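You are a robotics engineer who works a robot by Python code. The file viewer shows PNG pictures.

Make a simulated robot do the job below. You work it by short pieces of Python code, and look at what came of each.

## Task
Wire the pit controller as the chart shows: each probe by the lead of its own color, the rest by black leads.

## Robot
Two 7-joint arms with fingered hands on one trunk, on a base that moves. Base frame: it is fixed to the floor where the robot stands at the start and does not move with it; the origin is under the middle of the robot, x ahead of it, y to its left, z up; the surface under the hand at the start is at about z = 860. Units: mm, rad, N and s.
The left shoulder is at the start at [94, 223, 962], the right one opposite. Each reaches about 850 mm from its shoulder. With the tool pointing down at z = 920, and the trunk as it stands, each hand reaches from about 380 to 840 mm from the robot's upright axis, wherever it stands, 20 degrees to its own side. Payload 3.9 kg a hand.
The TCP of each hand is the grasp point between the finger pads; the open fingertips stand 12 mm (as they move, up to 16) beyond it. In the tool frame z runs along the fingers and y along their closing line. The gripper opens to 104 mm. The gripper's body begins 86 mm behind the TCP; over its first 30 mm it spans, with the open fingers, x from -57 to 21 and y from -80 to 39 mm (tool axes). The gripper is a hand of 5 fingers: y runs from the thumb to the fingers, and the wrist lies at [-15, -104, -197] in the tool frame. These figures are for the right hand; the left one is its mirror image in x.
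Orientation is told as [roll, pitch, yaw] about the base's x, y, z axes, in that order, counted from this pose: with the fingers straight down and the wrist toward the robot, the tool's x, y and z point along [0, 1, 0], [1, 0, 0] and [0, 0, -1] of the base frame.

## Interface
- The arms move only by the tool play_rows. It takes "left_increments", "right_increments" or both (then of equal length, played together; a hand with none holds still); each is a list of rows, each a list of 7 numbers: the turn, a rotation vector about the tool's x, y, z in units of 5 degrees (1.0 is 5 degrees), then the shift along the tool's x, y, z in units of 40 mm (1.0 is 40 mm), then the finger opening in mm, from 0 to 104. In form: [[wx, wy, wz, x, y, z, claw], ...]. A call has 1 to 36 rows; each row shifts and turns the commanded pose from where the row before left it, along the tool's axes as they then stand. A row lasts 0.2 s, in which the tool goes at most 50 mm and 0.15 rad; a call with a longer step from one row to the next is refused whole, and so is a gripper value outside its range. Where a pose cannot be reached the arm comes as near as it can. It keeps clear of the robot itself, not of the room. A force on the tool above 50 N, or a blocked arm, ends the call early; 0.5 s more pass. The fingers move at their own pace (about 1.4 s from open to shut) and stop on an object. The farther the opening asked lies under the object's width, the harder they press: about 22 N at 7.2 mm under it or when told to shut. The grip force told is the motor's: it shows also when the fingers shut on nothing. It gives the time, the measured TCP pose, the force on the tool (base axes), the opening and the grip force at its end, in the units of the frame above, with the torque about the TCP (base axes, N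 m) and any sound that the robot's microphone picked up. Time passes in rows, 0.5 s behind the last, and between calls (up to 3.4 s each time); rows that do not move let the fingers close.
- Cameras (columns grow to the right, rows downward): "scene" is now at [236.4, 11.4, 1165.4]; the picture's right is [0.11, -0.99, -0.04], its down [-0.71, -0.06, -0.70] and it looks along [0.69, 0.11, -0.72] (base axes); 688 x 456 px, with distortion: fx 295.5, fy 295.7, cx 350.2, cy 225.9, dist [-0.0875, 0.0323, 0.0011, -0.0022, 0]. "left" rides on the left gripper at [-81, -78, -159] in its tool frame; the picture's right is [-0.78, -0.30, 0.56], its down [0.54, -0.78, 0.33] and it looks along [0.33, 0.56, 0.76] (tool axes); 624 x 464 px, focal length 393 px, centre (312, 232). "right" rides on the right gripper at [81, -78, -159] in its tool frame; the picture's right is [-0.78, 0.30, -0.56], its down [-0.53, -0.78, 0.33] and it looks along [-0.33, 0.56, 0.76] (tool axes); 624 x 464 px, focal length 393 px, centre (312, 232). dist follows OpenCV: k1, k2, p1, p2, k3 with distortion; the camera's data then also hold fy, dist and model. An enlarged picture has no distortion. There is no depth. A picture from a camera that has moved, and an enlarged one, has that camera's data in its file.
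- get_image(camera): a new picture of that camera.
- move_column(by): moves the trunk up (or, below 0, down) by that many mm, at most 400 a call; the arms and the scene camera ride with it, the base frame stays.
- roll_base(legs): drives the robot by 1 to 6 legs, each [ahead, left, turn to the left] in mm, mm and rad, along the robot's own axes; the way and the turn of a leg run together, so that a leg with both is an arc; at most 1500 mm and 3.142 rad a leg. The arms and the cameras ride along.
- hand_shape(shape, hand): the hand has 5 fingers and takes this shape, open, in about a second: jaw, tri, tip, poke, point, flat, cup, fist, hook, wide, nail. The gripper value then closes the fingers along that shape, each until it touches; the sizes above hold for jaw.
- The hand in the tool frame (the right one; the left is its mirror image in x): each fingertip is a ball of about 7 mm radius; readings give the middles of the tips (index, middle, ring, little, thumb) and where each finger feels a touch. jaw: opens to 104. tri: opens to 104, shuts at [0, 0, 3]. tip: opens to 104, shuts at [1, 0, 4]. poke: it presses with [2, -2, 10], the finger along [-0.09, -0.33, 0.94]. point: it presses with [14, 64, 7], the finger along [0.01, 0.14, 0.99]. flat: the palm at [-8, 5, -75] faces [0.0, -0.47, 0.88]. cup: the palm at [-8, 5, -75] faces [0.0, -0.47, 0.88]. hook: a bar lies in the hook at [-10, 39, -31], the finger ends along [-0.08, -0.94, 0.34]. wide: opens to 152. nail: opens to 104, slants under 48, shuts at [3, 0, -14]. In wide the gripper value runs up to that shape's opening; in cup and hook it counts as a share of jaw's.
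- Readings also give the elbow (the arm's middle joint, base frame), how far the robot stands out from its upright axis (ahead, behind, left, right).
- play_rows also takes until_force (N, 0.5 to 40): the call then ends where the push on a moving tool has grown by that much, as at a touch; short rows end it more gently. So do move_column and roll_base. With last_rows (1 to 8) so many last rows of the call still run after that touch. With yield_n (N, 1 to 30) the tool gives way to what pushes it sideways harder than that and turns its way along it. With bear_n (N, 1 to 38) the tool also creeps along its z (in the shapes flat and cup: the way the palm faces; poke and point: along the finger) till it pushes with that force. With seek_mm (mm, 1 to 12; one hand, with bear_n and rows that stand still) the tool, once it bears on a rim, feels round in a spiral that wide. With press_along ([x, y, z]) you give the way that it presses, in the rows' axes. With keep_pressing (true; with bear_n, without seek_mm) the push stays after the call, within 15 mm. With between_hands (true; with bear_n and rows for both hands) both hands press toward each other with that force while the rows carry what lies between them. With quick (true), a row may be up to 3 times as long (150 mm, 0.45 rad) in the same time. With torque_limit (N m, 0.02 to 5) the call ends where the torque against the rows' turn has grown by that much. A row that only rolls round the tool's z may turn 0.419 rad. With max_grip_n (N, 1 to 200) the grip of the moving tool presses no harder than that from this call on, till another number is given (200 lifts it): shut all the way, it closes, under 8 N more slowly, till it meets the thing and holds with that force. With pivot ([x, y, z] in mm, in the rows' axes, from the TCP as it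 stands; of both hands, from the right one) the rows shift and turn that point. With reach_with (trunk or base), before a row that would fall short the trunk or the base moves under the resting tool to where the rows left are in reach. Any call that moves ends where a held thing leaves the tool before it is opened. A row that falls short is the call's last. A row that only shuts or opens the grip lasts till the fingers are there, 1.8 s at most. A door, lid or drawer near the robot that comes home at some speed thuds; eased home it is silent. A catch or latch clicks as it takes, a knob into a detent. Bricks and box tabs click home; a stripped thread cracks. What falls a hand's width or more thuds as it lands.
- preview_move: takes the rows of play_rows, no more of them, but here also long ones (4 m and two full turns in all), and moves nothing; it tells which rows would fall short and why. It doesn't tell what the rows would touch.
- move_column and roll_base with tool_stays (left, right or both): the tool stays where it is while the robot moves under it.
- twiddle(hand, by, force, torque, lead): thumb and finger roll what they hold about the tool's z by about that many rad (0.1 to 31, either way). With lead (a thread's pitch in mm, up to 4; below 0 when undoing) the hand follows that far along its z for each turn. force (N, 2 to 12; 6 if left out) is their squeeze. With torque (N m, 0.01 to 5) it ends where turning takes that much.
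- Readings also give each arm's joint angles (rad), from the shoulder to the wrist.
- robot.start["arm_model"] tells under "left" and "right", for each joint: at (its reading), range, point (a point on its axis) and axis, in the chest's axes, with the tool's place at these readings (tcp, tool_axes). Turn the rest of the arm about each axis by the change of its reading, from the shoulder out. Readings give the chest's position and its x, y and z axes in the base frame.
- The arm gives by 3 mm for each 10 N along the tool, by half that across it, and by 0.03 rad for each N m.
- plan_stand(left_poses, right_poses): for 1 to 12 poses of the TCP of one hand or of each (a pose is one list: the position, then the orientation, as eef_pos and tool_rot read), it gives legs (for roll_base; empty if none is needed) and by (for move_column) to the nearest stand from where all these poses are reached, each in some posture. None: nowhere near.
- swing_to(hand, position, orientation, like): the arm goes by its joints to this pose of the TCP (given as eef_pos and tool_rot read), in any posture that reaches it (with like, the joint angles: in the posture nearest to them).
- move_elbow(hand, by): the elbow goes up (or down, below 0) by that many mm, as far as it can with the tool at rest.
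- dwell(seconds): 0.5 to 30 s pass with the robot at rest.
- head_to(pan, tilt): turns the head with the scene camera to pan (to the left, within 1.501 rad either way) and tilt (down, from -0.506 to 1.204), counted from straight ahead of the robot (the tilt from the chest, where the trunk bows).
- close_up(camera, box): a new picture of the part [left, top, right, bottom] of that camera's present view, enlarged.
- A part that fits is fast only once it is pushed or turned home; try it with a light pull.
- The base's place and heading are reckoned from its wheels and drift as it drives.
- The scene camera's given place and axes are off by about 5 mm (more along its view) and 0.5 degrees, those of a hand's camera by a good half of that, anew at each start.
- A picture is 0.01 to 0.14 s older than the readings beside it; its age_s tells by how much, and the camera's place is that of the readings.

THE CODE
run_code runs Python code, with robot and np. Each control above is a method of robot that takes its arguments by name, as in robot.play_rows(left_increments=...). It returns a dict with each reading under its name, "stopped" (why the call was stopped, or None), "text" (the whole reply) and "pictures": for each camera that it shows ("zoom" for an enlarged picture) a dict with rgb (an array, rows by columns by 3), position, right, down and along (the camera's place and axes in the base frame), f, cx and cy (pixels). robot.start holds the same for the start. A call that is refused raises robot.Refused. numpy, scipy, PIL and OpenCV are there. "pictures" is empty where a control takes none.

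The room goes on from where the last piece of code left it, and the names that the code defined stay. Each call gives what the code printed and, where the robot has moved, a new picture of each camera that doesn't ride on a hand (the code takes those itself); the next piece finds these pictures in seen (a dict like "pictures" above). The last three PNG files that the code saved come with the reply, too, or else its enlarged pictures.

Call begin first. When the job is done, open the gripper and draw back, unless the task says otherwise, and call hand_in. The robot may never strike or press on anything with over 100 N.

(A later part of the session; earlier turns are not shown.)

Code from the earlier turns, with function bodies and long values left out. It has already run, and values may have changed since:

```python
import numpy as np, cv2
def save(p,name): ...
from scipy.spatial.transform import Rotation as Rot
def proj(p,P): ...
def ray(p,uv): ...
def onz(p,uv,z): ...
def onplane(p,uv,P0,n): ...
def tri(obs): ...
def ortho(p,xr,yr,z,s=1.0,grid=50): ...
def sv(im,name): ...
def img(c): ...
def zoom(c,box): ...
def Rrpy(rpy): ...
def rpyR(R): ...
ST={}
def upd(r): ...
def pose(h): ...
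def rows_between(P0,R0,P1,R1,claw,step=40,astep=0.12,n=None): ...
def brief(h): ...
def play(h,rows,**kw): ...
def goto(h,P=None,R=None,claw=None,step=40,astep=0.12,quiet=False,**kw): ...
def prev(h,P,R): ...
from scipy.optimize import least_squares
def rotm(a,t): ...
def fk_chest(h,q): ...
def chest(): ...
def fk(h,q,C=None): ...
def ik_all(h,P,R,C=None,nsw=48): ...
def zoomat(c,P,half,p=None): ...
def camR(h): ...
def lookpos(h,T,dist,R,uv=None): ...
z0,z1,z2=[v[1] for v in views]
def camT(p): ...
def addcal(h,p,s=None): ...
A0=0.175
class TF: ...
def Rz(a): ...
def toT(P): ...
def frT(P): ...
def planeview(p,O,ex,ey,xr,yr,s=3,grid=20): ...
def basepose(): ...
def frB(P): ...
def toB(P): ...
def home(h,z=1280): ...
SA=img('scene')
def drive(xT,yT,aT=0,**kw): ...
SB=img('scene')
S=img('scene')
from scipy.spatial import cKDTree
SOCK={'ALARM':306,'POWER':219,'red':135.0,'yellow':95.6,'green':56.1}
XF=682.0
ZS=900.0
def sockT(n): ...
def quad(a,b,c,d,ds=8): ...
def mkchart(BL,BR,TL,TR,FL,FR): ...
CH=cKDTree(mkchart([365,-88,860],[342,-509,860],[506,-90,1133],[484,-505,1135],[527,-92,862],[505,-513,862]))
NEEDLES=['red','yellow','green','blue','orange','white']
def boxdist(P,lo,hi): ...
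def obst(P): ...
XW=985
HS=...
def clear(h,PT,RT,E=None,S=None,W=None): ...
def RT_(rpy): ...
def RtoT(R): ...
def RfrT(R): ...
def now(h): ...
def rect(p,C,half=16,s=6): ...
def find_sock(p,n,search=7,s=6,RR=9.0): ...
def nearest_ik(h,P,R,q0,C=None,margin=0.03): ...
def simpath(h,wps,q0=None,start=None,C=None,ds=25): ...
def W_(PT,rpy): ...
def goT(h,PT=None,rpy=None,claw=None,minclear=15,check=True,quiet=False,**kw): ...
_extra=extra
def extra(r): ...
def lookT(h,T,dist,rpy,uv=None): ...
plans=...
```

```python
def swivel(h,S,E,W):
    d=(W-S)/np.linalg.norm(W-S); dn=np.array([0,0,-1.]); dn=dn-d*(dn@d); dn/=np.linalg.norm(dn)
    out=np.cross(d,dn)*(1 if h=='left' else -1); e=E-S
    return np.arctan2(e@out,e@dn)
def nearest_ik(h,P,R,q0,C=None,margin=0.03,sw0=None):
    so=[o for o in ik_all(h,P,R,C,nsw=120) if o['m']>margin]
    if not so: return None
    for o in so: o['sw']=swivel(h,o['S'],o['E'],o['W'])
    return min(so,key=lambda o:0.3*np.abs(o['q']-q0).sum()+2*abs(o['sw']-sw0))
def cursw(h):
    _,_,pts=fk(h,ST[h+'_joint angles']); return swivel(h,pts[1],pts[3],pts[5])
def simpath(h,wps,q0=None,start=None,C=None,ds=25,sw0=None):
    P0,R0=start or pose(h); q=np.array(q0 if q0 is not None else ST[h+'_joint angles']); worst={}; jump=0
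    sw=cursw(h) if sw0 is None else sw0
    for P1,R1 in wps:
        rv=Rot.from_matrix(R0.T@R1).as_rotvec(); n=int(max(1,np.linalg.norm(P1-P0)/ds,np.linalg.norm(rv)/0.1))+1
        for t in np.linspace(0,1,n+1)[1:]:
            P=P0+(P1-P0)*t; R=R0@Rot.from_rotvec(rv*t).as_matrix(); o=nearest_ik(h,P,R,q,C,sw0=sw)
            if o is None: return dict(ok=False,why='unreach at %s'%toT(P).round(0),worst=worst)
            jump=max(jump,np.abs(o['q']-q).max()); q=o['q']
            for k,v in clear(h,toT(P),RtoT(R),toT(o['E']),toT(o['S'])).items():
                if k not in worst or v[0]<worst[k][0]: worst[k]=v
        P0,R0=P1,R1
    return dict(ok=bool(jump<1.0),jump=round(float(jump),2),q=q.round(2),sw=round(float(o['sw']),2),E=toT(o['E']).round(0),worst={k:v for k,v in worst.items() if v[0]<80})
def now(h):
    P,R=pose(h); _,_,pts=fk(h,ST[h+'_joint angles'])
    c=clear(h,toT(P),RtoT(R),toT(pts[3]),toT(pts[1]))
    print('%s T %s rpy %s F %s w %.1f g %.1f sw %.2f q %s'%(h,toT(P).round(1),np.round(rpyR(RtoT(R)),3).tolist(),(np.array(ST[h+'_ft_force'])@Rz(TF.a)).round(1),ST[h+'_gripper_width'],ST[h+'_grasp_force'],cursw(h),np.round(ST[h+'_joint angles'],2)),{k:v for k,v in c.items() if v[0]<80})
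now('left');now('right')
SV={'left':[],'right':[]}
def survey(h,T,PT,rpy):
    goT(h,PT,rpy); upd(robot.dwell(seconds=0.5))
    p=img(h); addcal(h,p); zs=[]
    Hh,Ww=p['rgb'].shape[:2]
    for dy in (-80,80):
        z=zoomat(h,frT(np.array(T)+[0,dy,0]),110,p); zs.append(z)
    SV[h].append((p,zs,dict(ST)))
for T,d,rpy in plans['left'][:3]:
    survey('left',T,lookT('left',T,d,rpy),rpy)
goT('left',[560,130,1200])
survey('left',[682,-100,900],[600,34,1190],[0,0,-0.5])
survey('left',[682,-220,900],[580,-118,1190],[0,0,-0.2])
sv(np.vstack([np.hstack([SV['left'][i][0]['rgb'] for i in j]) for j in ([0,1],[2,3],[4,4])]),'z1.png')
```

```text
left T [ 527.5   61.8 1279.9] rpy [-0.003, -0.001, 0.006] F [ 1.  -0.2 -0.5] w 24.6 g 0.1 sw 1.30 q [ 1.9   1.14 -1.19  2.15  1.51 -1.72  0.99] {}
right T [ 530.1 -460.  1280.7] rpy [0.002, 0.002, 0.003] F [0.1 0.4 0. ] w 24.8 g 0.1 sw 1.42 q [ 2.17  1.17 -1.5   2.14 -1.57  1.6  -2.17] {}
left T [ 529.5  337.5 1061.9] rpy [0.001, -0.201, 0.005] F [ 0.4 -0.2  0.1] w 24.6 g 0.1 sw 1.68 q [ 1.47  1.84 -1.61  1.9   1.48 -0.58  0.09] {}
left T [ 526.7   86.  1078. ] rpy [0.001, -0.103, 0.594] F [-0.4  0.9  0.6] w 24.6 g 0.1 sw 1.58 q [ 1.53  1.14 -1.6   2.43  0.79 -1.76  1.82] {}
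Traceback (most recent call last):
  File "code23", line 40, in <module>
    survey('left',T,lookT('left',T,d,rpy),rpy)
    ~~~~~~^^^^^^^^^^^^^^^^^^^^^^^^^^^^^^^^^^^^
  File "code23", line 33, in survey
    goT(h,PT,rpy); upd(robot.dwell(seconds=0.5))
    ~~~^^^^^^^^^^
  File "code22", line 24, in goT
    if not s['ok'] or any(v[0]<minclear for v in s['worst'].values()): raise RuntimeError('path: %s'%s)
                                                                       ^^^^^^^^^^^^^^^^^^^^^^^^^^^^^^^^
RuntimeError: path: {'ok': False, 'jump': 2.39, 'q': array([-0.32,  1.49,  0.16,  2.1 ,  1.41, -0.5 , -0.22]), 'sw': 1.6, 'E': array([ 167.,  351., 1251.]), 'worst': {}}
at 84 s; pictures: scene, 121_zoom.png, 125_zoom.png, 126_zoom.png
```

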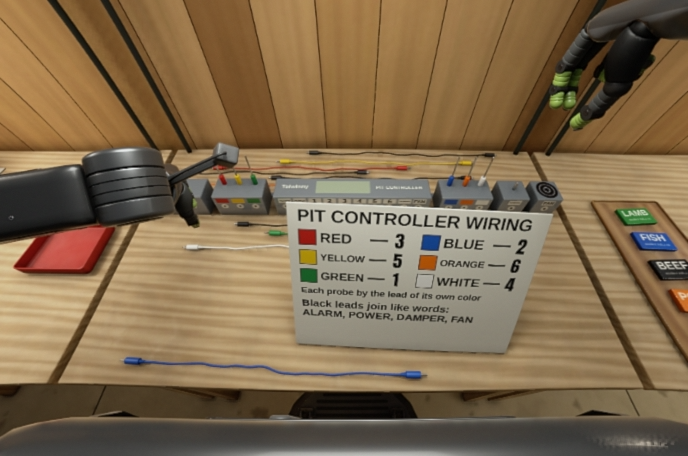

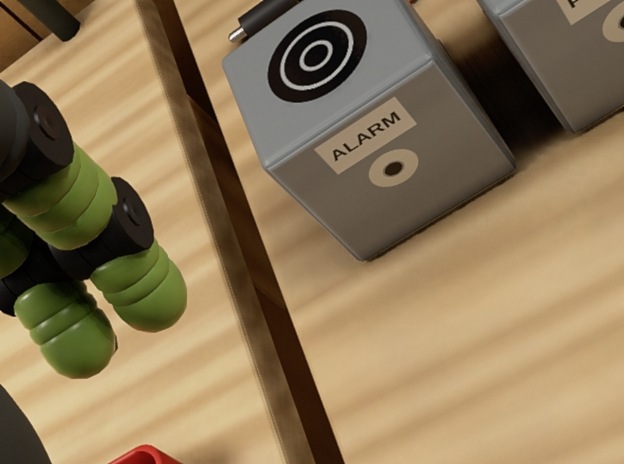

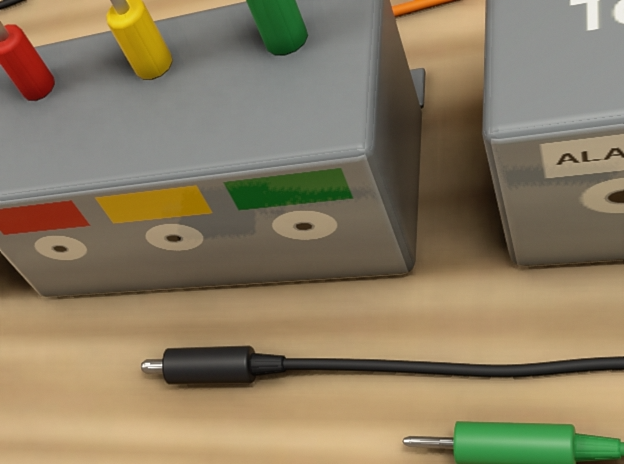

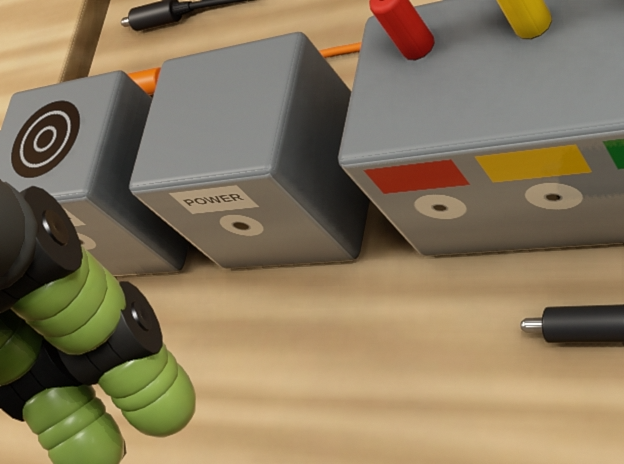

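```python
def simpath(h,wps,q0=None,start=None,C=None,ds=25,sw0=None):
    P0,R0=start or pose(h); q=np.array(q0 if q0 is not None else ST[h+'_joint angles']); worst={}; jump=0
    sw=cursw(h) if sw0 is None else sw0; dsw=0
    for P1,R1 in wps:
        rv=Rot.from_matrix(R0.T@R1).as_rotvec(); n=int(max(1,np.linalg.norm(P1-P0)/ds,np.linalg.norm(rv)/0.1))+1
        for t in np.linspace(0,1,n+1)[1:]:
            P=P0+(P1-P0)*t; R=R0@Rot.from_rotvec(rv*t).as_matrix(); o=nearest_ik(h,P,R,q,C,sw0=sw)
            if o is None: return dict(ok=False,why='unreach at %s'%toT(P).round(0),worst=worst)
            jump=max(jump,np.abs(o['q']-q)[3:].max()); q=o['q']; dsw=max(dsw,abs(o['sw']-sw))
            for k,v in clear(h,toT(P),RtoT(R),toT(o['E']),toT(o['S'])).items():
                if k not in worst or v[0]<worst[k][0]: worst[k]=v
        P0,R0=P1,R1
    return dict(ok=bool(jump<1.2),jump=round(float(jump),2),q=q.round(2),sw=round(float(o['sw']),2),dsw=round(float(dsw),2),E=toT(o['E']).round(0),worst={k:v for k,v in worst.items() if v[0]<80})
def nearest_ik(h,P,R,q0,C=None,margin=0.03,sw0=None):
    so=[o for o in ik_all(h,P,R,C,nsw=120) if o['m']>margin]
    if not so: return None
    for o in so: o['sw']=swivel(h,o['S'],o['E'],o['W'])
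    return min(so,key=lambda o:np.abs(o['q']-q0)@[.05,.05,.05,.3,.3,.3,.3]+2*abs(o['sw']-sw0))
T,d,rpy=plans['left'][2]
survey('left',T,lookT('left',T,d,rpy),rpy)
goT('left',[560,130,1200])
survey('left',[682,-100,900],[600,34,1190],[0,0,-0.5])
survey('left',[682,-220,900],[580,-118,1190],[0,0,-0.2])
goT('left',[530,100,1250],[0,0,0])
goT('right',[530,-700,1200])
T,d,rpy=plans['right'][0]
survey('right',T,lookT('right',T,d,rpy),rpy)
goT('right',[530,-700,1190])
survey('right',[682,-520,900],[560,-540,1190],[0,0,-0.4])
survey('right',[682,-500,900],[600,-625,1170],[-0.2,-0.1,0.7])
survey('right',[682,-320,900],[610,-454,1190],[0,0,0.5])
survey('right',[682,-180,900],[580,-282,1190],[0,0,0.2])
sv(np.vstack([np.hstack([SV['left'][i][0]['rgb'] for i in j]) for j in ([1,2],[3,4])]),'z1.png')
sv(np.vstack([np.hstack([SV['right'][i][0]['rgb'] for i in j]) for j in ([0,1],[2,3])]),'z2.png')
```

```text
left T [ 575.4  138.2 1057.8] rpy [0.196, -0.303, -0.696] F [ 0.1  0.6 -0.3] w 24.6 g 0.0 sw 1.69 q [ 1.4   1.59 -1.61  2.11  1.43 -0.42 -0.18] {}
left T [ 560.4  131.5 1200.3] rpy [0.198, -0.3, -0.694] F [-0.6 -0.1 -0.4] w 24.6 g 0.0 sw 1.41 q [ 1.59  1.6  -1.29  2.15  1.67 -0.86 -0.15] {}
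left T [ 599.5   31.7 1188. ] rpy [-0.005, 0.001, -0.505] F [-0.3 -0.7  0.1] w 24.6 g 0.0 sw 1.38 q [ 1.65  1.1  -1.28  1.98  1.51 -1.28  0.39] {}
left T [ 580.7 -120.2 1188.3] rpy [0.006, 0.002, -0.201] F [ 0.6 -0.7  0.6] w 24.6 g 0.1 sw 1.52 q [ 1.74  0.66 -1.38  2.07  1.23 -1.54  1.2 ] {'chart': (76.3, 'h12')}
left T [ 525.2  103.6 1250.4] rpy [-0.002, -0.007, 0.006] F [-0.1  0.1  1.6] w 24.6 g 0.0 sw 1.29 q [ 1.83  1.3  -1.22  2.19  1.48 -1.61  0.87] {}
right T [ 530.8 -699.6 1198. ] rpy [0.002, 0.0, 0.003] F [-0.3 -0.8 -0.3] w 24.8 g 0.1 sw 1.25 q [ 1.96  1.66 -1.53  1.84 -1.6   1.36 -2.96] {}
Traceback (most recent call last):
  File "code24", line 28, in <module>
    survey('right',T,lookT('right',T,d,rpy),rpy)
    ~~~~~~^^^^^^^^^^^^^^^^^^^^^^^^^^^^^^^^^^^^^^
  File "code23", line 33, in survey
    goT(h,PT,rpy); upd(robot.dwell(seconds=0.5))
    ~~~^^^^^^^^^^
  File "code22", line 24, in goT
    if not s['ok'] or any(v[0]<minclear for v in s['worst'].values()): raise RuntimeError('path: %s'%s)
                                                                       ^^^^^^^^^^^^^^^^^^^^^^^^^^^^^^^^
RuntimeError: path: {'ok': False, 'jump': 3.12, 'q': array([ 2.43,  1.99, -2.25,  1.89,  1.32, -0.95, -0.02]), 'sw': 1.24, 'dsw': 0.02, 'E': array([  92., -728., 1176.]), 'worst': {}}
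at 97 s; pictures: scene, 138_zoom.png, 142_zoom.png, 143_zoom.png
```

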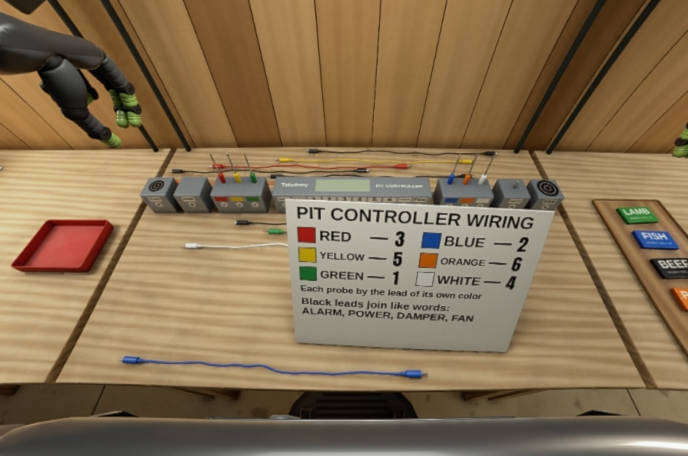

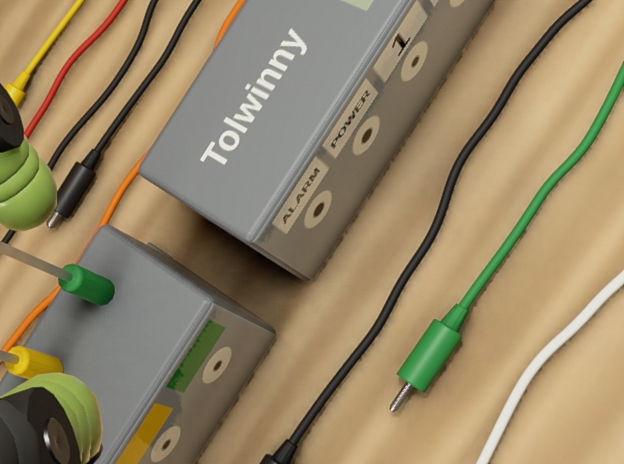

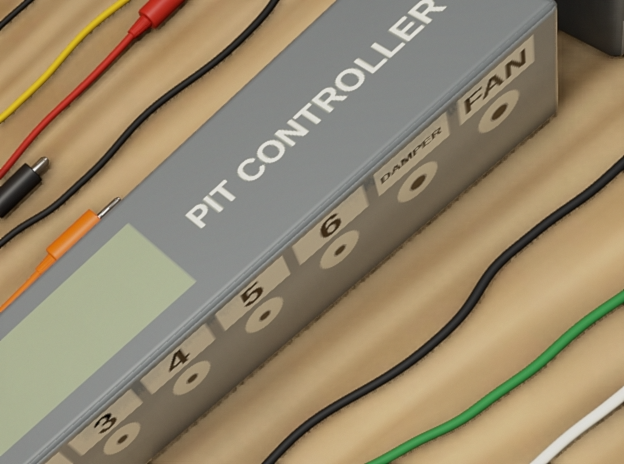

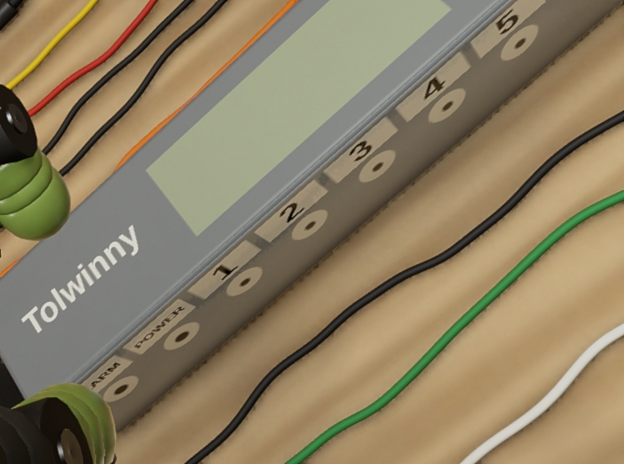

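```python
for T,P,rpy in [([682,-660,900],[540,-730,1100],[0,-0.2,-0.35]),([682,-620,900],[530,-640,1100],[0,-0.1,-0.8]),(None,[540,-640,1190],[0,0,-0.4]),([682,-520,900],[560,-540,1190],[0,0,-0.4]),([682,-340,900],[600,-440,1190],[0,0,0.35]),([682,-180,900],[580,-282,1190],[0,0,0.2])]:
    try:
        if T is None: goT('right',P,rpy)
        else: survey('right',T,P,rpy)
    except RuntimeError as e: print(P,e)
print(len(SV['right']))
sv(np.vstack([np.hstack([SV['right'][i][0]['rgb'] for i in j]) for j in ([0,1],[2,3])]),'z2.png')
```

```text
right T [ 539.1 -729.4 1100. ] rpy [-0.001, -0.202, -0.345] F [-0.6  0.2  0.4] w 24.8 g 0.1 sw 1.48 q [ 1.83  1.82 -1.75  2.04 -2.12  0.96 -2.42] {}
right T [ 529.5 -642.2 1100.9] rpy [0.004, -0.099, -0.801] F [ 0.3 -0.2  0.9] w 24.8 g 0.0 sw 1.54 q [ 1.78  1.53 -1.72  2.25 -2.26  1.57 -1.63] {}
right T [ 542.1 -639.3 1187.9] rpy [-0.002, -0.001, -0.398] F [-0.1 -0.1  0.4] w 24.8 g 0.1 sw 1.35 q [ 1.92  1.54 -1.52  2.07 -1.88  1.52 -2.25] {}
right T [ 559.3 -539.8 1189.8] rpy [0.0, 0.0, -0.403] F [0.  0.1 0.1] w 24.8 g 0.1 sw 1.47 q [ 1.99  1.29 -1.61  2.16 -1.89  1.61 -1.92] {'chart': (79.6, 'h12')}
right T [ 600.  -440.2 1192. ] rpy [-0.002, 0.003, 0.356] F [-0.2 -0.1 -0.1] w 24.8 g 0.1 sw 1.49 q [ 1.88  1.13 -1.53  2.01 -1.66  1.25 -2.57] {}
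right T [ 578.  -281.4 1189.3] rpy [-0.005, 0.001, 0.201] F [0.7 0.9 0.8] w 24.8 g 0.1 sw 1.70 q [ 1.95  0.68 -1.59  2.07 -1.81  1.4  -1.9 ] {}
5
at 109 s; pictures: scene, z2.png
```

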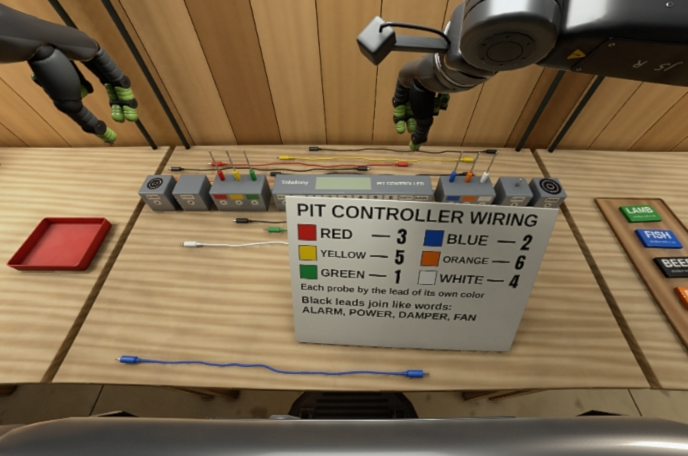

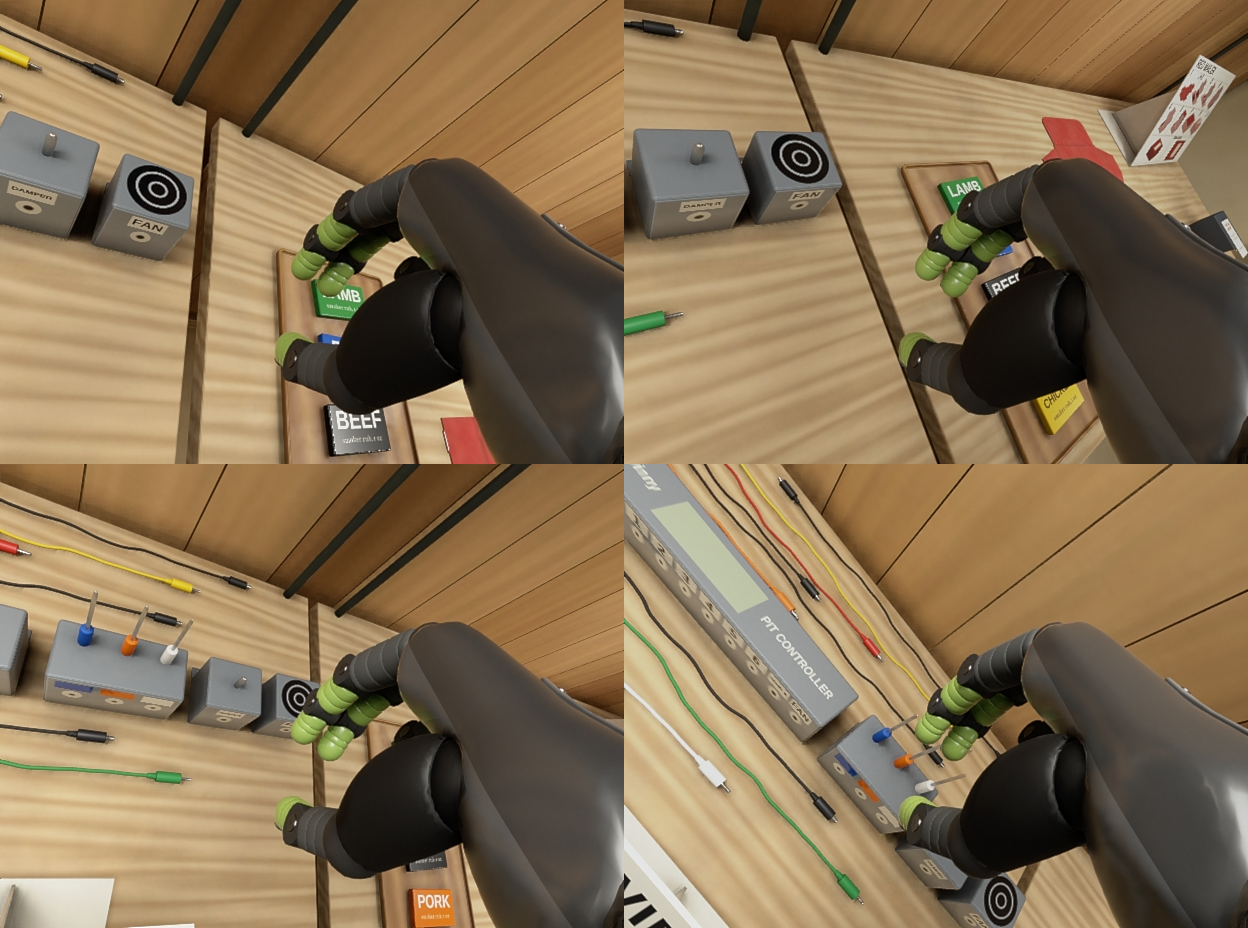

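```python
OBS=[]
for h in SV:
    for i,(p,zs,s) in enumerate(SV[h]):
        out=[]
        for z in zs:
            for n in SOCK:
                f=find_sock(z,n,search=14,s=4)
                if f and f['score']>0.75:
                    OBS.append((h,i,z,n,f['uv'])); out.append('%s(%.1f,%.1f|%.2f)'%(n,f['X'][1]-SOCK[n],f['X'][2]-ZS,f['score']))
        print(h,i,s['robot x, y, heading'],' '.join(out))
```

```text
left 0 [182.6, -170.6, 0.185] POWER(-3.6,5.7|0.94) red(-2.4,5.6|0.95) ALARM(-3.2,5.8|0.95)
left 1 [182.6, -170.7, 0.185] yellow(-9.8,9.9|0.93) green(-8.8,9.7|0.94) POWER(-13.4,10.5|0.94) red(-10.8,10.1|0.95) yellow(-9.8,9.9|0.93)
left 2 [182.6, -170.6, 0.185] cALARM(-5.2,2.9|0.93) cPOWER(-2.1,2.7|0.94) c1(1.0,2.6|0.95) red(-6.7,3.3|0.95) yellow(-6.4,3.2|0.91) green(-6.1,3.1|0.94)
left 3 [182.6, -170.7, 0.183] c1(-0.6,8.0|0.94) c2(2.7,7.9|0.94) c3(6.0,7.8|0.94) c4(9.3,7.7|0.94) green(-8.8,8.6|0.93) cALARM(-7.3,8.3|0.94) cPOWER(-3.9,8.2|0.94) c1(-0.5,8.0|0.94)
left 4 [182.6, -170.6, 0.183] c4(5.4,7.6|0.95) c5(8.7,7.3|0.94) c6(12.0,7.2|0.95) cALARM(-11.9,8.4|0.92) cPOWER(-8.4,8.2|0.94) c1(-4.9,7.9|0.94) c2(-1.4,7.8|0.94) c3(2.0,7.6|0.94) c4(5.4,7.5|0.95)
right 0 [182.6, -170.6, 0.185] FAN(8.2,0.4|0.92) DAMPER(11.5,1.5|0.92) FAN(8.2,0.4|0.91)
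right 1 [182.6, -170.6, 0.185] FAN(10.6,4.7|0.91) DAMPER(13.5,6.2|0.93) FAN(10.6,4.7|0.91)
right 2 [182.6, -170.7, 0.185] white(12.3,1.3|0.93) DAMPER(10.2,-0.3|0.89) blue(13.6,2.8|0.92) orange(13.0,2.0|0.93) white(12.3,1.3|0.93)
right 3 [182.6, -170.6, 0.185] cDAMPER(9.0,8.6|0.92) cFAN(12.0,8.1|0.91) blue(11.9,7.2|0.93) orange(11.6,6.6|0.94) c4(-0.5,10.1|0.94) c5(2.8,9.6|0.93) c6(5.9,9.2|0.94) cDAMPER(9.0,8.6|0.92)
right 4 [182.6, -170.6, 0.185] c3(0.3,9.4|0.94) c4(3.4,8.9|0.94) c5(6.3,8.3|0.93) c6(9.1,7.9|0.94) cDAMPER(11.8,7.4|0.92) cALARM(-12.7,11.4|0.93) cPOWER(-9.3,10.8|0.93) c1(-6.0,10.3|0.93) c2(-2.8,9.8|0.94) c3(0.3,9.4|0.93)
at 109 s; pictures: none, as the robot has not moved
```

```python
for i,n in enumerate(['cALARM','cPOWER','c1','c2','c3','c4','c5','c6','cDAMPER','cFAN']): SOCK[n]=-21.8-36.1*i
for n in ['blue','orange','white','DAMPER','FAN']: SOCK[n]+=20
TF.o=np.array([4,-6.,0])
OBS=[]
for h in SV:
    for i,(p,zs,s) in enumerate(SV[h]):
        for z in zs:
            for n in SOCK:
                f=find_sock(z,n,search=14,s=5)
                if f and f['score']>0.8: OBS.append((h,1,z,n,f['uv']))
o_=TF.o; TF.o=np.zeros(3)
for z in (z0,z1,z2):
    for n in SOCK:
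        f=find_sock(z,n)
        if f and f['score']>0.8: OBS.append(('left',0,z,n,f['uv']))
TF.o=o_
NM=list(SOCK)
def corr(p,m):
    c,M=camT(p); q=dict(p); M2=M@Rot.from_rotvec(m[3:]*1e-3).as_matrix()
    q['position']=c+M@m[:3]; q['right'],q['down'],q['along']=M2.T; return q
def resid(x):
    m={'left':x[:6],'right':x[6:12]}; reg={0:x[12:15]*[1,0,1],1:x[15:18]}; zs=x[18]; ys=dict(zip(NM,x[19:])); out=[]
    for h,k,z,n,uv in OBS:
        q=corr(z,m[h]); X=Rz(A0+reg[k][2]*1e-3)@[XF,ys[n],zs]+[reg[k][0],reg[k][1],0]
        d=ray(q,uv); v=X-q['position']; e=v-d*(d@v); out+= [e@q['right'],e@q['down']]
    return np.r_[out,x[:3]*0.1,x[3:6]*0.06,x[6:9]*0.1,x[9:12]*0.06,x[13]]
x0=np.r_[np.zeros(18),900,[SOCK[n] for n in NM]]
so=least_squares(resid,x0); x=so.x; r_=resid(x)[:-13].reshape(-1,2)
print(len(OBS),'rms',np.sqrt((r_**2).mean()),np.abs(r_).max()); print(x[:6],x[6:12],x[12:15],x[15:18],x[18]); print(dict(zip(NM,x[19:].round(2).tolist())))
cov=np.linalg.inv(so.jac.T@so.jac)*0.3**2; print(np.sqrt(np.diag(cov))[:19])
for (h,k,z,n,uv),e in zip(OBS,r_):
    if np.linalg.norm(e)>0.5: print(h,k,n,e)
```

```text
75 rms 0.31968141285492085 1.1600491160698196
[-0.08  2.58 -2.23  3.77 -3.29  0.53] [-1.08  4.48  4.36 11.69 -5.21  2.93] [1.51 0.   5.7 ] [ 4.49  1.32 -3.98] 898.9080919535849
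{'ALARM': 307.32, 'POWER': 217.5, 'red': 132.42, 'yellow': 92.41, 'green': 52.34, 'cALARM': -26.02, 'cPOWER': -63.07, 'c1': -100.13, 'c2': -137.19, 'c3': -174.16, 'c4': -211.17, 'c5': -248.32, 'c6': -285.37, 'cDAMPER': -322.37, 'cFAN': -359.57, 'blue': -438.41, 'orange': -478.36, 'white': -518.2, 'DAMPER': -603.13, 'FAN': -693.39}
[1.01 0.67 0.46 1.3  1.69 0.69 1.28 1.08 0.64 1.86 2.54 1.07 0.36 0.3  2.87 0.35 1.88 0.38 0.58]
left 1 POWER [0.12 0.6 ]
right 1 FAN [-0.01 -0.83]
right 1 FAN [-0.01 -0.82]
right 1 FAN [0.44 1.16]
right 1 DAMPER [0.03 0.98]
right 1 FAN [0.44 1.16]
right 1 white [ 0.18 -0.55]
right 1 DAMPER [ 0.21 -0.46]
right 1 blue [ 0.36 -0.61]
right 1 orange [ 0.27 -0.59]
right 1 white [ 0.16 -0.57]
right 1 cFAN [-0.29 -0.41]
right 1 c6 [-0.34 -0.43]
right 1 cDAMPER [-0.38 -0.52]
right 1 cFAN [-0.32 -0.44]
right 1 cFAN [0.52 0.57]
right 1 cALARM [-0.01  0.56]
left 0 red [0.47 0.31]
left 0 yellow [0.51 0.4 ]
left 0 green [0.5  0.44]
left 0 yellow [ 0.37 -0.41]
left 0 green [ 0.42 -0.52]
at 109 s; pictures: none, as the robot has not moved
```

```python
MNT={'left':x[:6].copy(),'right':x[6:12].copy()}; ZS=x[18]; SOCK=dict(zip(NM,x[19:].tolist()))
TF.a=A0+x[17]*1e-3; TF.o=np.array([x[15],x[16],0])
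def cimg(h): 
    p=img(h)
    return corr(p,MNT[h]) if h in MNT else p
def czoomat(h,P,half,p=None):
    z=zoomat(h,P,half,p); return corr(z,MNT[h]) if h in MNT else z
def orthoT(p,xr,yr,z,s=1.0,grid=50):
    q=dict(p); q['position']=toT(p['position'])
    for k in('right','down','along'): q[k]=Rz(TF.a).T@p[k]
    return ortho(q,xr,yr,z,s,grid)
sv(orthoT(corr(SV['right'][3][0],MNT['right']),(450,1000),(-750,50),865,1.5),'z1.png')
sv(orthoT(corr(SV['left'][3][0],MNT['left']),(450,1000),(-400,400),865,1.5),'z2.png')
def chestAt(xT,yT,aT=0,z=1270): return frT([xT,yT,0])+Rz(TF.a+aT)@[-28,0,z],Rz(TF.a+aT)
def evalpose(h,PT,rpy,stand,sws=(1.3,1.6,1.9,2.2,2.5)):
    P,R=W_(PT,rpy); so=ik_all(h,P,R,chestAt(*stand),nsw=72); so=[o for o in so if o['m']>0.03]
    if not so: print(h,PT,rpy,stand,'unreachable'); return
    for o in so: o['sw']=swivel(h,o['S'],o['E'],o['W'])
    print(h,PT,np.round(rpy,2),stand,'reach %.0f'%np.linalg.norm(so[0]['W']-so[0]['S']))
    for sw in sws:
        c=[o for o in so if abs(o['sw']-sw)<0.045]
        if c:
            cl=clear(h,np.array(PT,float),RtoT(R),toT(c[0]['E']),toT(c[0]['S']))
            print('   sw',sw,[ (o['q'][3:].round(2).tolist()) for o in c][:2],{k:v for k,v in cl.items() if v[0]<40 and k!='table'})
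hp=np.pi/2
evalpose('right',[588,-353,865],[0,0,-np.pi],(190,-200))
evalpose('right',[585,206,865],[0,0,0],(190,0))
evalpose('right',[660,-211,900],[0,0,-hp],(190,0))
evalpose('right',[660,-518,900],[0,0,-hp],(190,-200))
evalpose('left',[660,-211,900],[0,0,hp],(190,-300))
evalpose('left',[660,52,900],[0,0,hp],(190,-200))
```

```text
right [588, -353, 865] [ 0.    0.   -3.14] (190, -200) reach 541
   sw 1.3 [[1.21, 1.57, -1.87, -2.33], [1.21, -1.57, 1.87, 0.81]] {'chart': (-40.1, 'fore'), 'needle': (27.2, 'h23')}
   sw 1.6 [[1.21, 1.85, -1.67, -2.36], [1.21, -1.3, 1.67, 0.78]] {'chart': (-12.6, 'fore'), 'needle': (27.2, 'h23')}
   sw 1.9 [[1.21, 2.06, -1.53, -2.41], [1.21, -1.09, 1.53, 0.73]] {'chart': (20.1, 'fore'), 'needle': (27.2, 'h23')}
   sw 2.2 [[1.21, 2.35, -1.36, -2.54], [1.21, -0.79, 1.36, 0.61]] {'chart': (29.8, 'h2'), 'needle': (27.2, 'h23')}
right [585, 206, 865] [0 0 0] (190, 0) reach 542
   sw 1.3 [[1.21, 0.49, -1.44, 1.7], [1.21, -2.65, 1.44, -1.44]] {'chart': (-24.3, 'fore')}
   sw 1.6 [[1.21, 0.68, -1.35, 1.83], [1.21, -2.46, 1.35, -1.32]] {'chart': (-13.9, 'fore')}
right [660, -211, 900] [ 0.    0.   -1.57] (190, 0) reach 491
   sw 1.6 [[1.49, 1.02, -1.87, 2.63], [1.49, -2.12, 1.87, -0.51]] {'chart': (-9.5, 'fore'), 'box': (4.0, 'h3')}
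   sw 1.9 [[1.49, 1.29, -1.65, 2.73], [1.49, -1.85, 1.65, -0.41]] {'chart': (36.7, 'fore'), 'box': (4.0, 'h3')}
   sw 2.2 [[1.49, 1.48, -1.47, 2.77], [1.49, -1.66, 1.47, -0.37]] {'box': (4.0, 'h3')}
right [660, -518, 900] [ 0.    0.   -1.57] (190, -200) reach 478
   sw 1.3 [[1.55, 0.65, -1.96, 2.29], [1.55, -2.49, 1.96, -0.85]] {'chart': (-7.2, 'fore'), 'box': (4.0, 'h3'), 'needle': (16.1, 'h23')}
   sw 1.6 [[1.55, 0.87, -1.82, 2.43], [1.55, -2.27, 1.82, -0.71]] {'chart': (6.5, 'fore'), 'box': (4.0, 'h3'), 'needle': (16.1, 'h23')}
   sw 1.9 [[1.55, 1.14, -1.61, 2.57], [1.55, -2.01, 1.61, -0.57]] {'chart': (31.1, 'fore'), 'box': (4.0, 'h3'), 'needle': (16.1, 'h23')}
   sw 2.2 [[1.55, 1.31, -1.43, 2.64], [1.55, -1.83, 1.43, -0.51]] {'box': (4.0, 'h3'), 'needle': (16.1, 'h23')}
left [660, -211, 900] [0.   0.   1.57] (190, -300) reach 534
   sw 1.6 [[1.25, 1.14, -1.89, 2.74], [1.25, -2.0, 1.89, -0.4]] {'chart': (-1.9, 'fore'), 'box': (4.0, 'h3')}
   sw 1.9 [[1.25, 1.37, -1.74, 2.79], [1.25, -1.78, 1.74, -0.35]] {'chart': (30.4, 'fore'), 'box': (4.0, 'h3')}
   sw 2.2 [[1.25, 1.64, -1.53, 2.81], [1.25, -1.5, 1.53, -0.34]] {'box': (4.0, 'h3')}
   sw 2.5 [[1.25, 1.86, -1.37, 2.78], [1.25, -1.29, 1.37, -0.36]] {'box': (4.0, 'h3')}
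left [660, 52, 900] [0.   0.   1.57] (190, -200) reach 483
   sw 1.6 [[1.52, 0.95, -1.87, 2.56], [1.52, -2.19, 1.87, -0.58]] {'box': (4.0, 'h3')}
   sw 1.9 [[1.52, 1.22, -1.65, 2.68], [1.52, -1.93, 1.65, -0.47]] {'box': (4.0, 'h3')}
   sw 2.2 [[1.52, 1.4, -1.47, 2.72], [1.52, -1.74, 1.47, -0.42]] {'box': (4.0, 'h3')}
at 109 s; pictures: z1.png, z2.png
```

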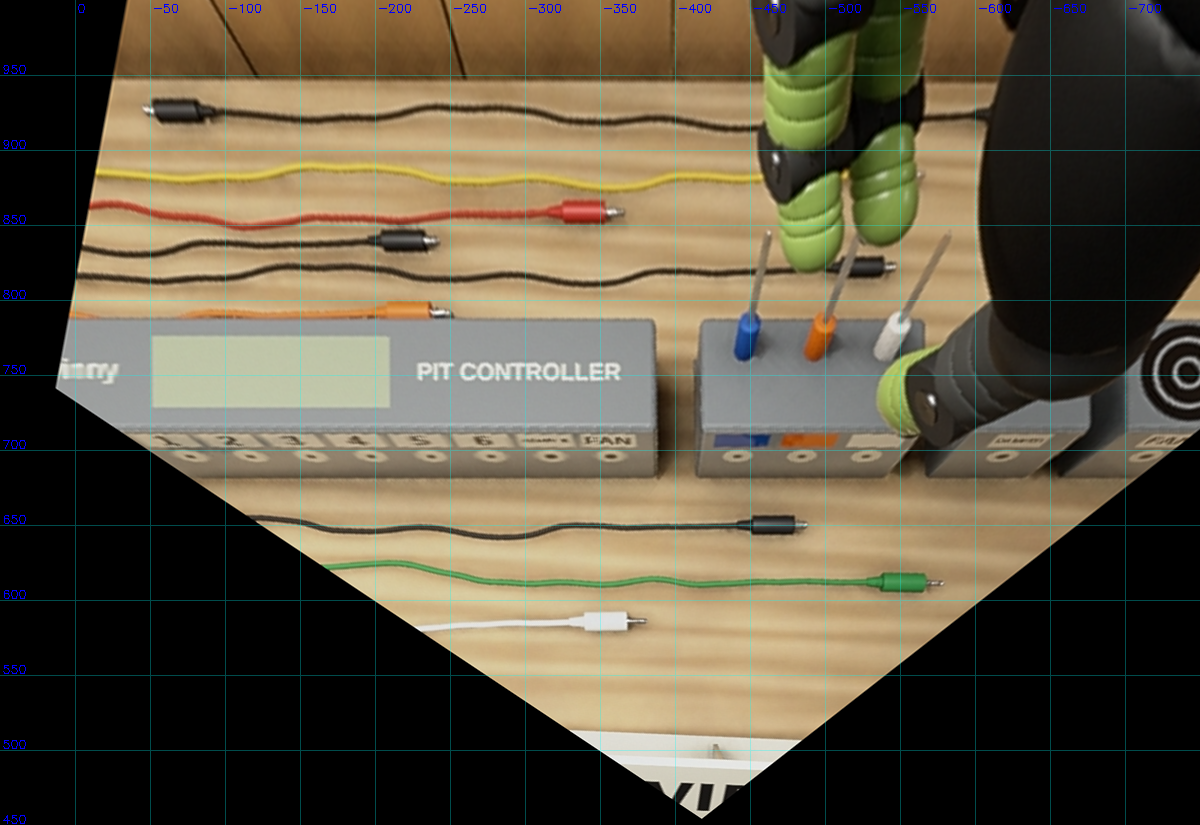

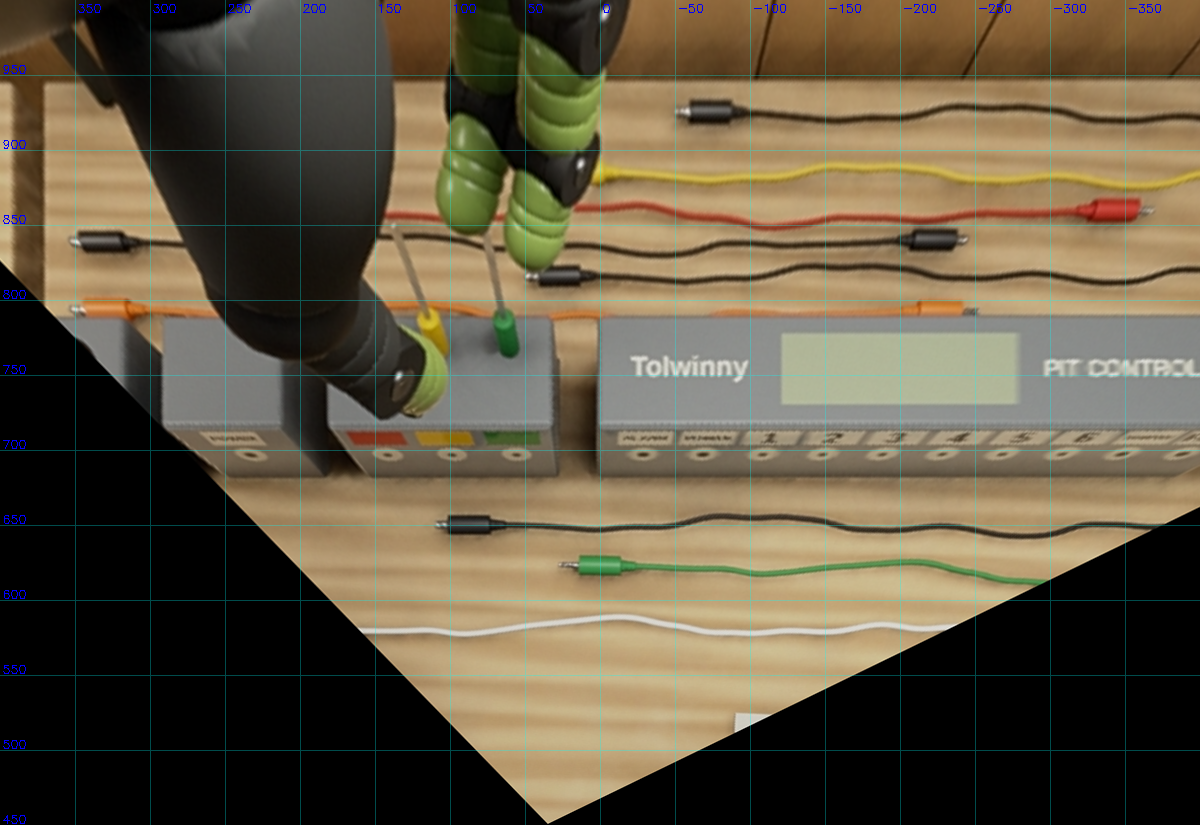

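```python
goT('right',[640,-300,1220],[0,0,-hp])
r=upd(robot.move_elbow(hand='right',by=150)); print(extra(r)); now('right')
goT('right',[640,-300,1160]); goT('right',[640,-300,1100]); goT('right',[640,-250,1100]); upd(robot.dwell(seconds=2)); now('right')
```

```text
right T [ 640.4 -300.2 1221.9] rpy [0.001, 0.004, -1.574] F [-0.5  0.5  0. ] w 24.8 g 0.1 sw 2.23 q [ 2.16  0.1  -2.05  1.22 -1.26  1.96 -0.68] {}
['right hand out of reach, approached as far as the arm can: row 1']
right T [ 642.4 -300.5 1220.6] rpy [0.001, 0.004, -1.574] F [-0.1 -0.6 -0.2] w 24.8 g 0.1 sw 2.75 q [ 2.38 -0.09 -2.49  1.22 -0.88  1.69 -0.83] {}
right T [ 637.9 -298.2 1161.1] rpy [0.001, 0.002, -1.574] F [-0.3  0.7 -0.3] w 24.8 g 0.1 sw 2.56 q [ 2.24 -0.01 -2.37  1.32 -1.04  1.67 -0.66] {}
right T [ 641.  -303.9 1099. ] rpy [0.001, 0.004, -1.574] F [ 0.   1.9 -0.1] w 24.8 g 0.1 sw 2.34 q [ 2.05  0.07 -2.23  1.35 -1.25  1.7  -0.54] {}
right T [ 640.6 -248.3 1099.2] rpy [0.001, 0.004, -1.574] F [-0.3  0.5 -0.1] w 24.8 g 0.2 sw 2.28 q [ 1.98 -0.05 -2.14  1.21 -1.26  1.78 -0.52] {}
right T [ 640.3 -249.1 1101.5] rpy [0.001, 0.004, -1.574] F [ 0.1 -0.3  0.1] w 24.8 g 0.0 sw 2.28 q [ 1.98 -0.05 -2.14  1.21 -1.26  1.78 -0.52] {}
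at 120 s; pictures: scene
```

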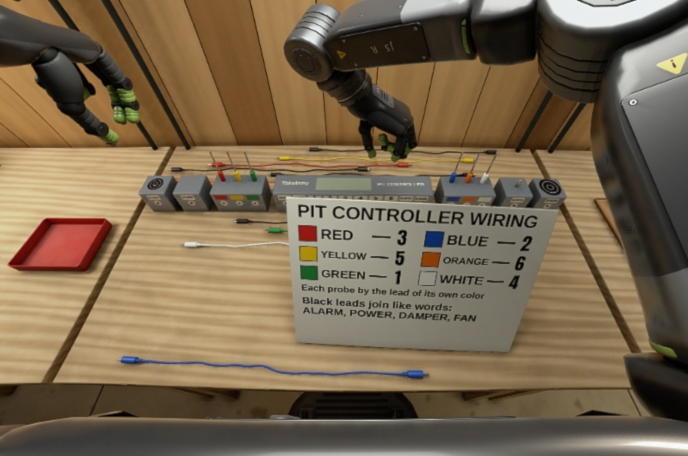

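```python
r=upd(robot.move_elbow(hand='right',by=40)); print(extra(r)); now('right')
play('right',[[0,0,0,0.02,0,0,26]]*10+[[0,0,0,-0.02,0,0,26]]*10); now('right')
play('right',[[0,0,0,0,0,0,26]]*20); now('right')
Rr=cimg('right'); save(Rr,'z1.png')
c=lambda h,i:corr(SV[h][i][0],MNT[h])
save(c('right',4),'z2.png'); save(c('left',4),'z3.png')
```

```text
[]
right T [ 640.1 -248.9 1101. ] rpy [0.001, 0.004, -1.574] F [-0.1 -0.5 -0.4] w 24.8 g 0.0 sw 2.65 q [ 2.13 -0.18 -2.44  1.21 -0.97  1.59 -0.61] {}
right T [ 640.  -248.9 1101.9] rpy [0.001, 0.004, -1.574] F [ 0.  -0.4 -0.1] w 24.8 g 0.0 sw 2.17 q [ 1.93 -0.02 -2.05  1.21 -1.34  1.85 -0.5 ] {}
right T [ 640.1 -248.9 1101.9] rpy [0.001, 0.004, -1.574] F [ 0.2 -0.   0.2] w 24.8 g 0.1 sw 2.17 q [ 1.93 -0.02 -2.06  1.21 -1.34  1.85 -0.5 ] {}
at 130 s; pictures: scene, z1.png, z2.png, z3.png
```

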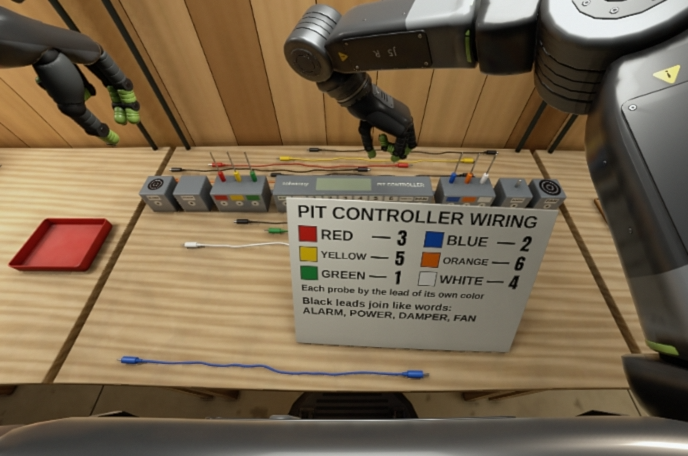

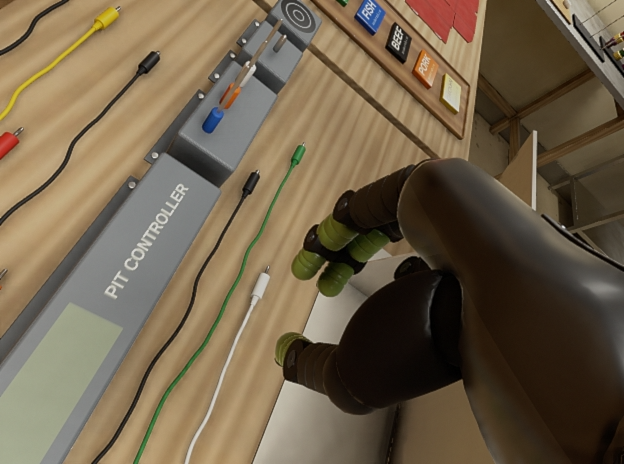

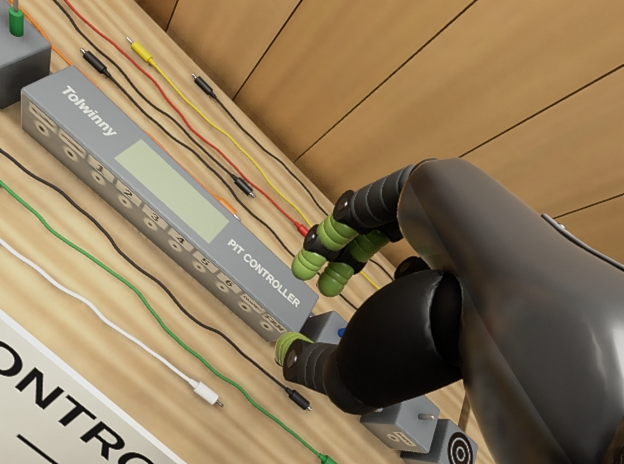

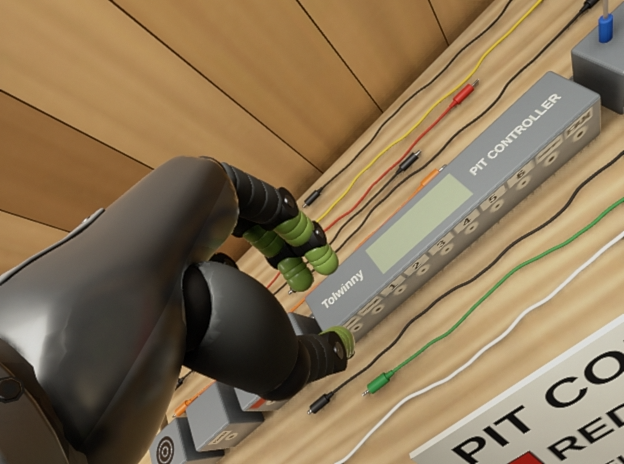

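```python
goT('right',[640,-300,1220])
R=Rrpy([0,-0.0,-2.0]); print(prev('left',*W_([400,200,1050],R))[:200])
goT('left',[420,250,1100],[0,0,-0.8]); goT('left',[400,200,1050],R)
Lw=cimg('left'); save(Lw,'z1.png')
O=frT([0,-200,0]); e1=Rz(TF.a)[:,0]
sv(planeview(Lw,frT([0,-100,0]),e1,np.array([0,0,-1.]),(0,600),(-1200,-600),s=1.3,grid=50),'z2.png')
```

```text
right T [ 638.6 -301.6 1218.6] rpy [0.001, 0.005, -1.574] F [-0.  -0.8  0.9] w 24.8 g 0.1 sw 2.25 q [ 2.18  0.1  -2.07  1.24 -1.24  1.94 -0.68] {}
every row is in reach
left fingertips at the last pose, as now bent (base frame): [[352.0, 248.0, 1045.0], [368.0, 243.0, 1045.0], [390.0, 266.0, 1104.0], [401.0, 264.0, 1111.0], [370.0, 285.0, 1046.0
left T [ 420.   248.9 1098.6] rpy [0.001, -0.007, -0.8] F [-0.3  0.1 -0.2] w 24.6 g 0.1 sw 1.47 q [ 1.66  1.93 -1.52  2.02  2.04 -1.21 -0.78] {}
left T [ 399.7  199.3 1051.5] rpy [-0.004, -0.003, -1.998] F [-0.2  0.   0.5] w 24.6 g 0.1 sw 1.61 q [ 1.56  1.6  -1.62  1.9   2.19 -1.61 -1.72] {}
at 137 s; pictures: scene, z1.png, z2.png
```

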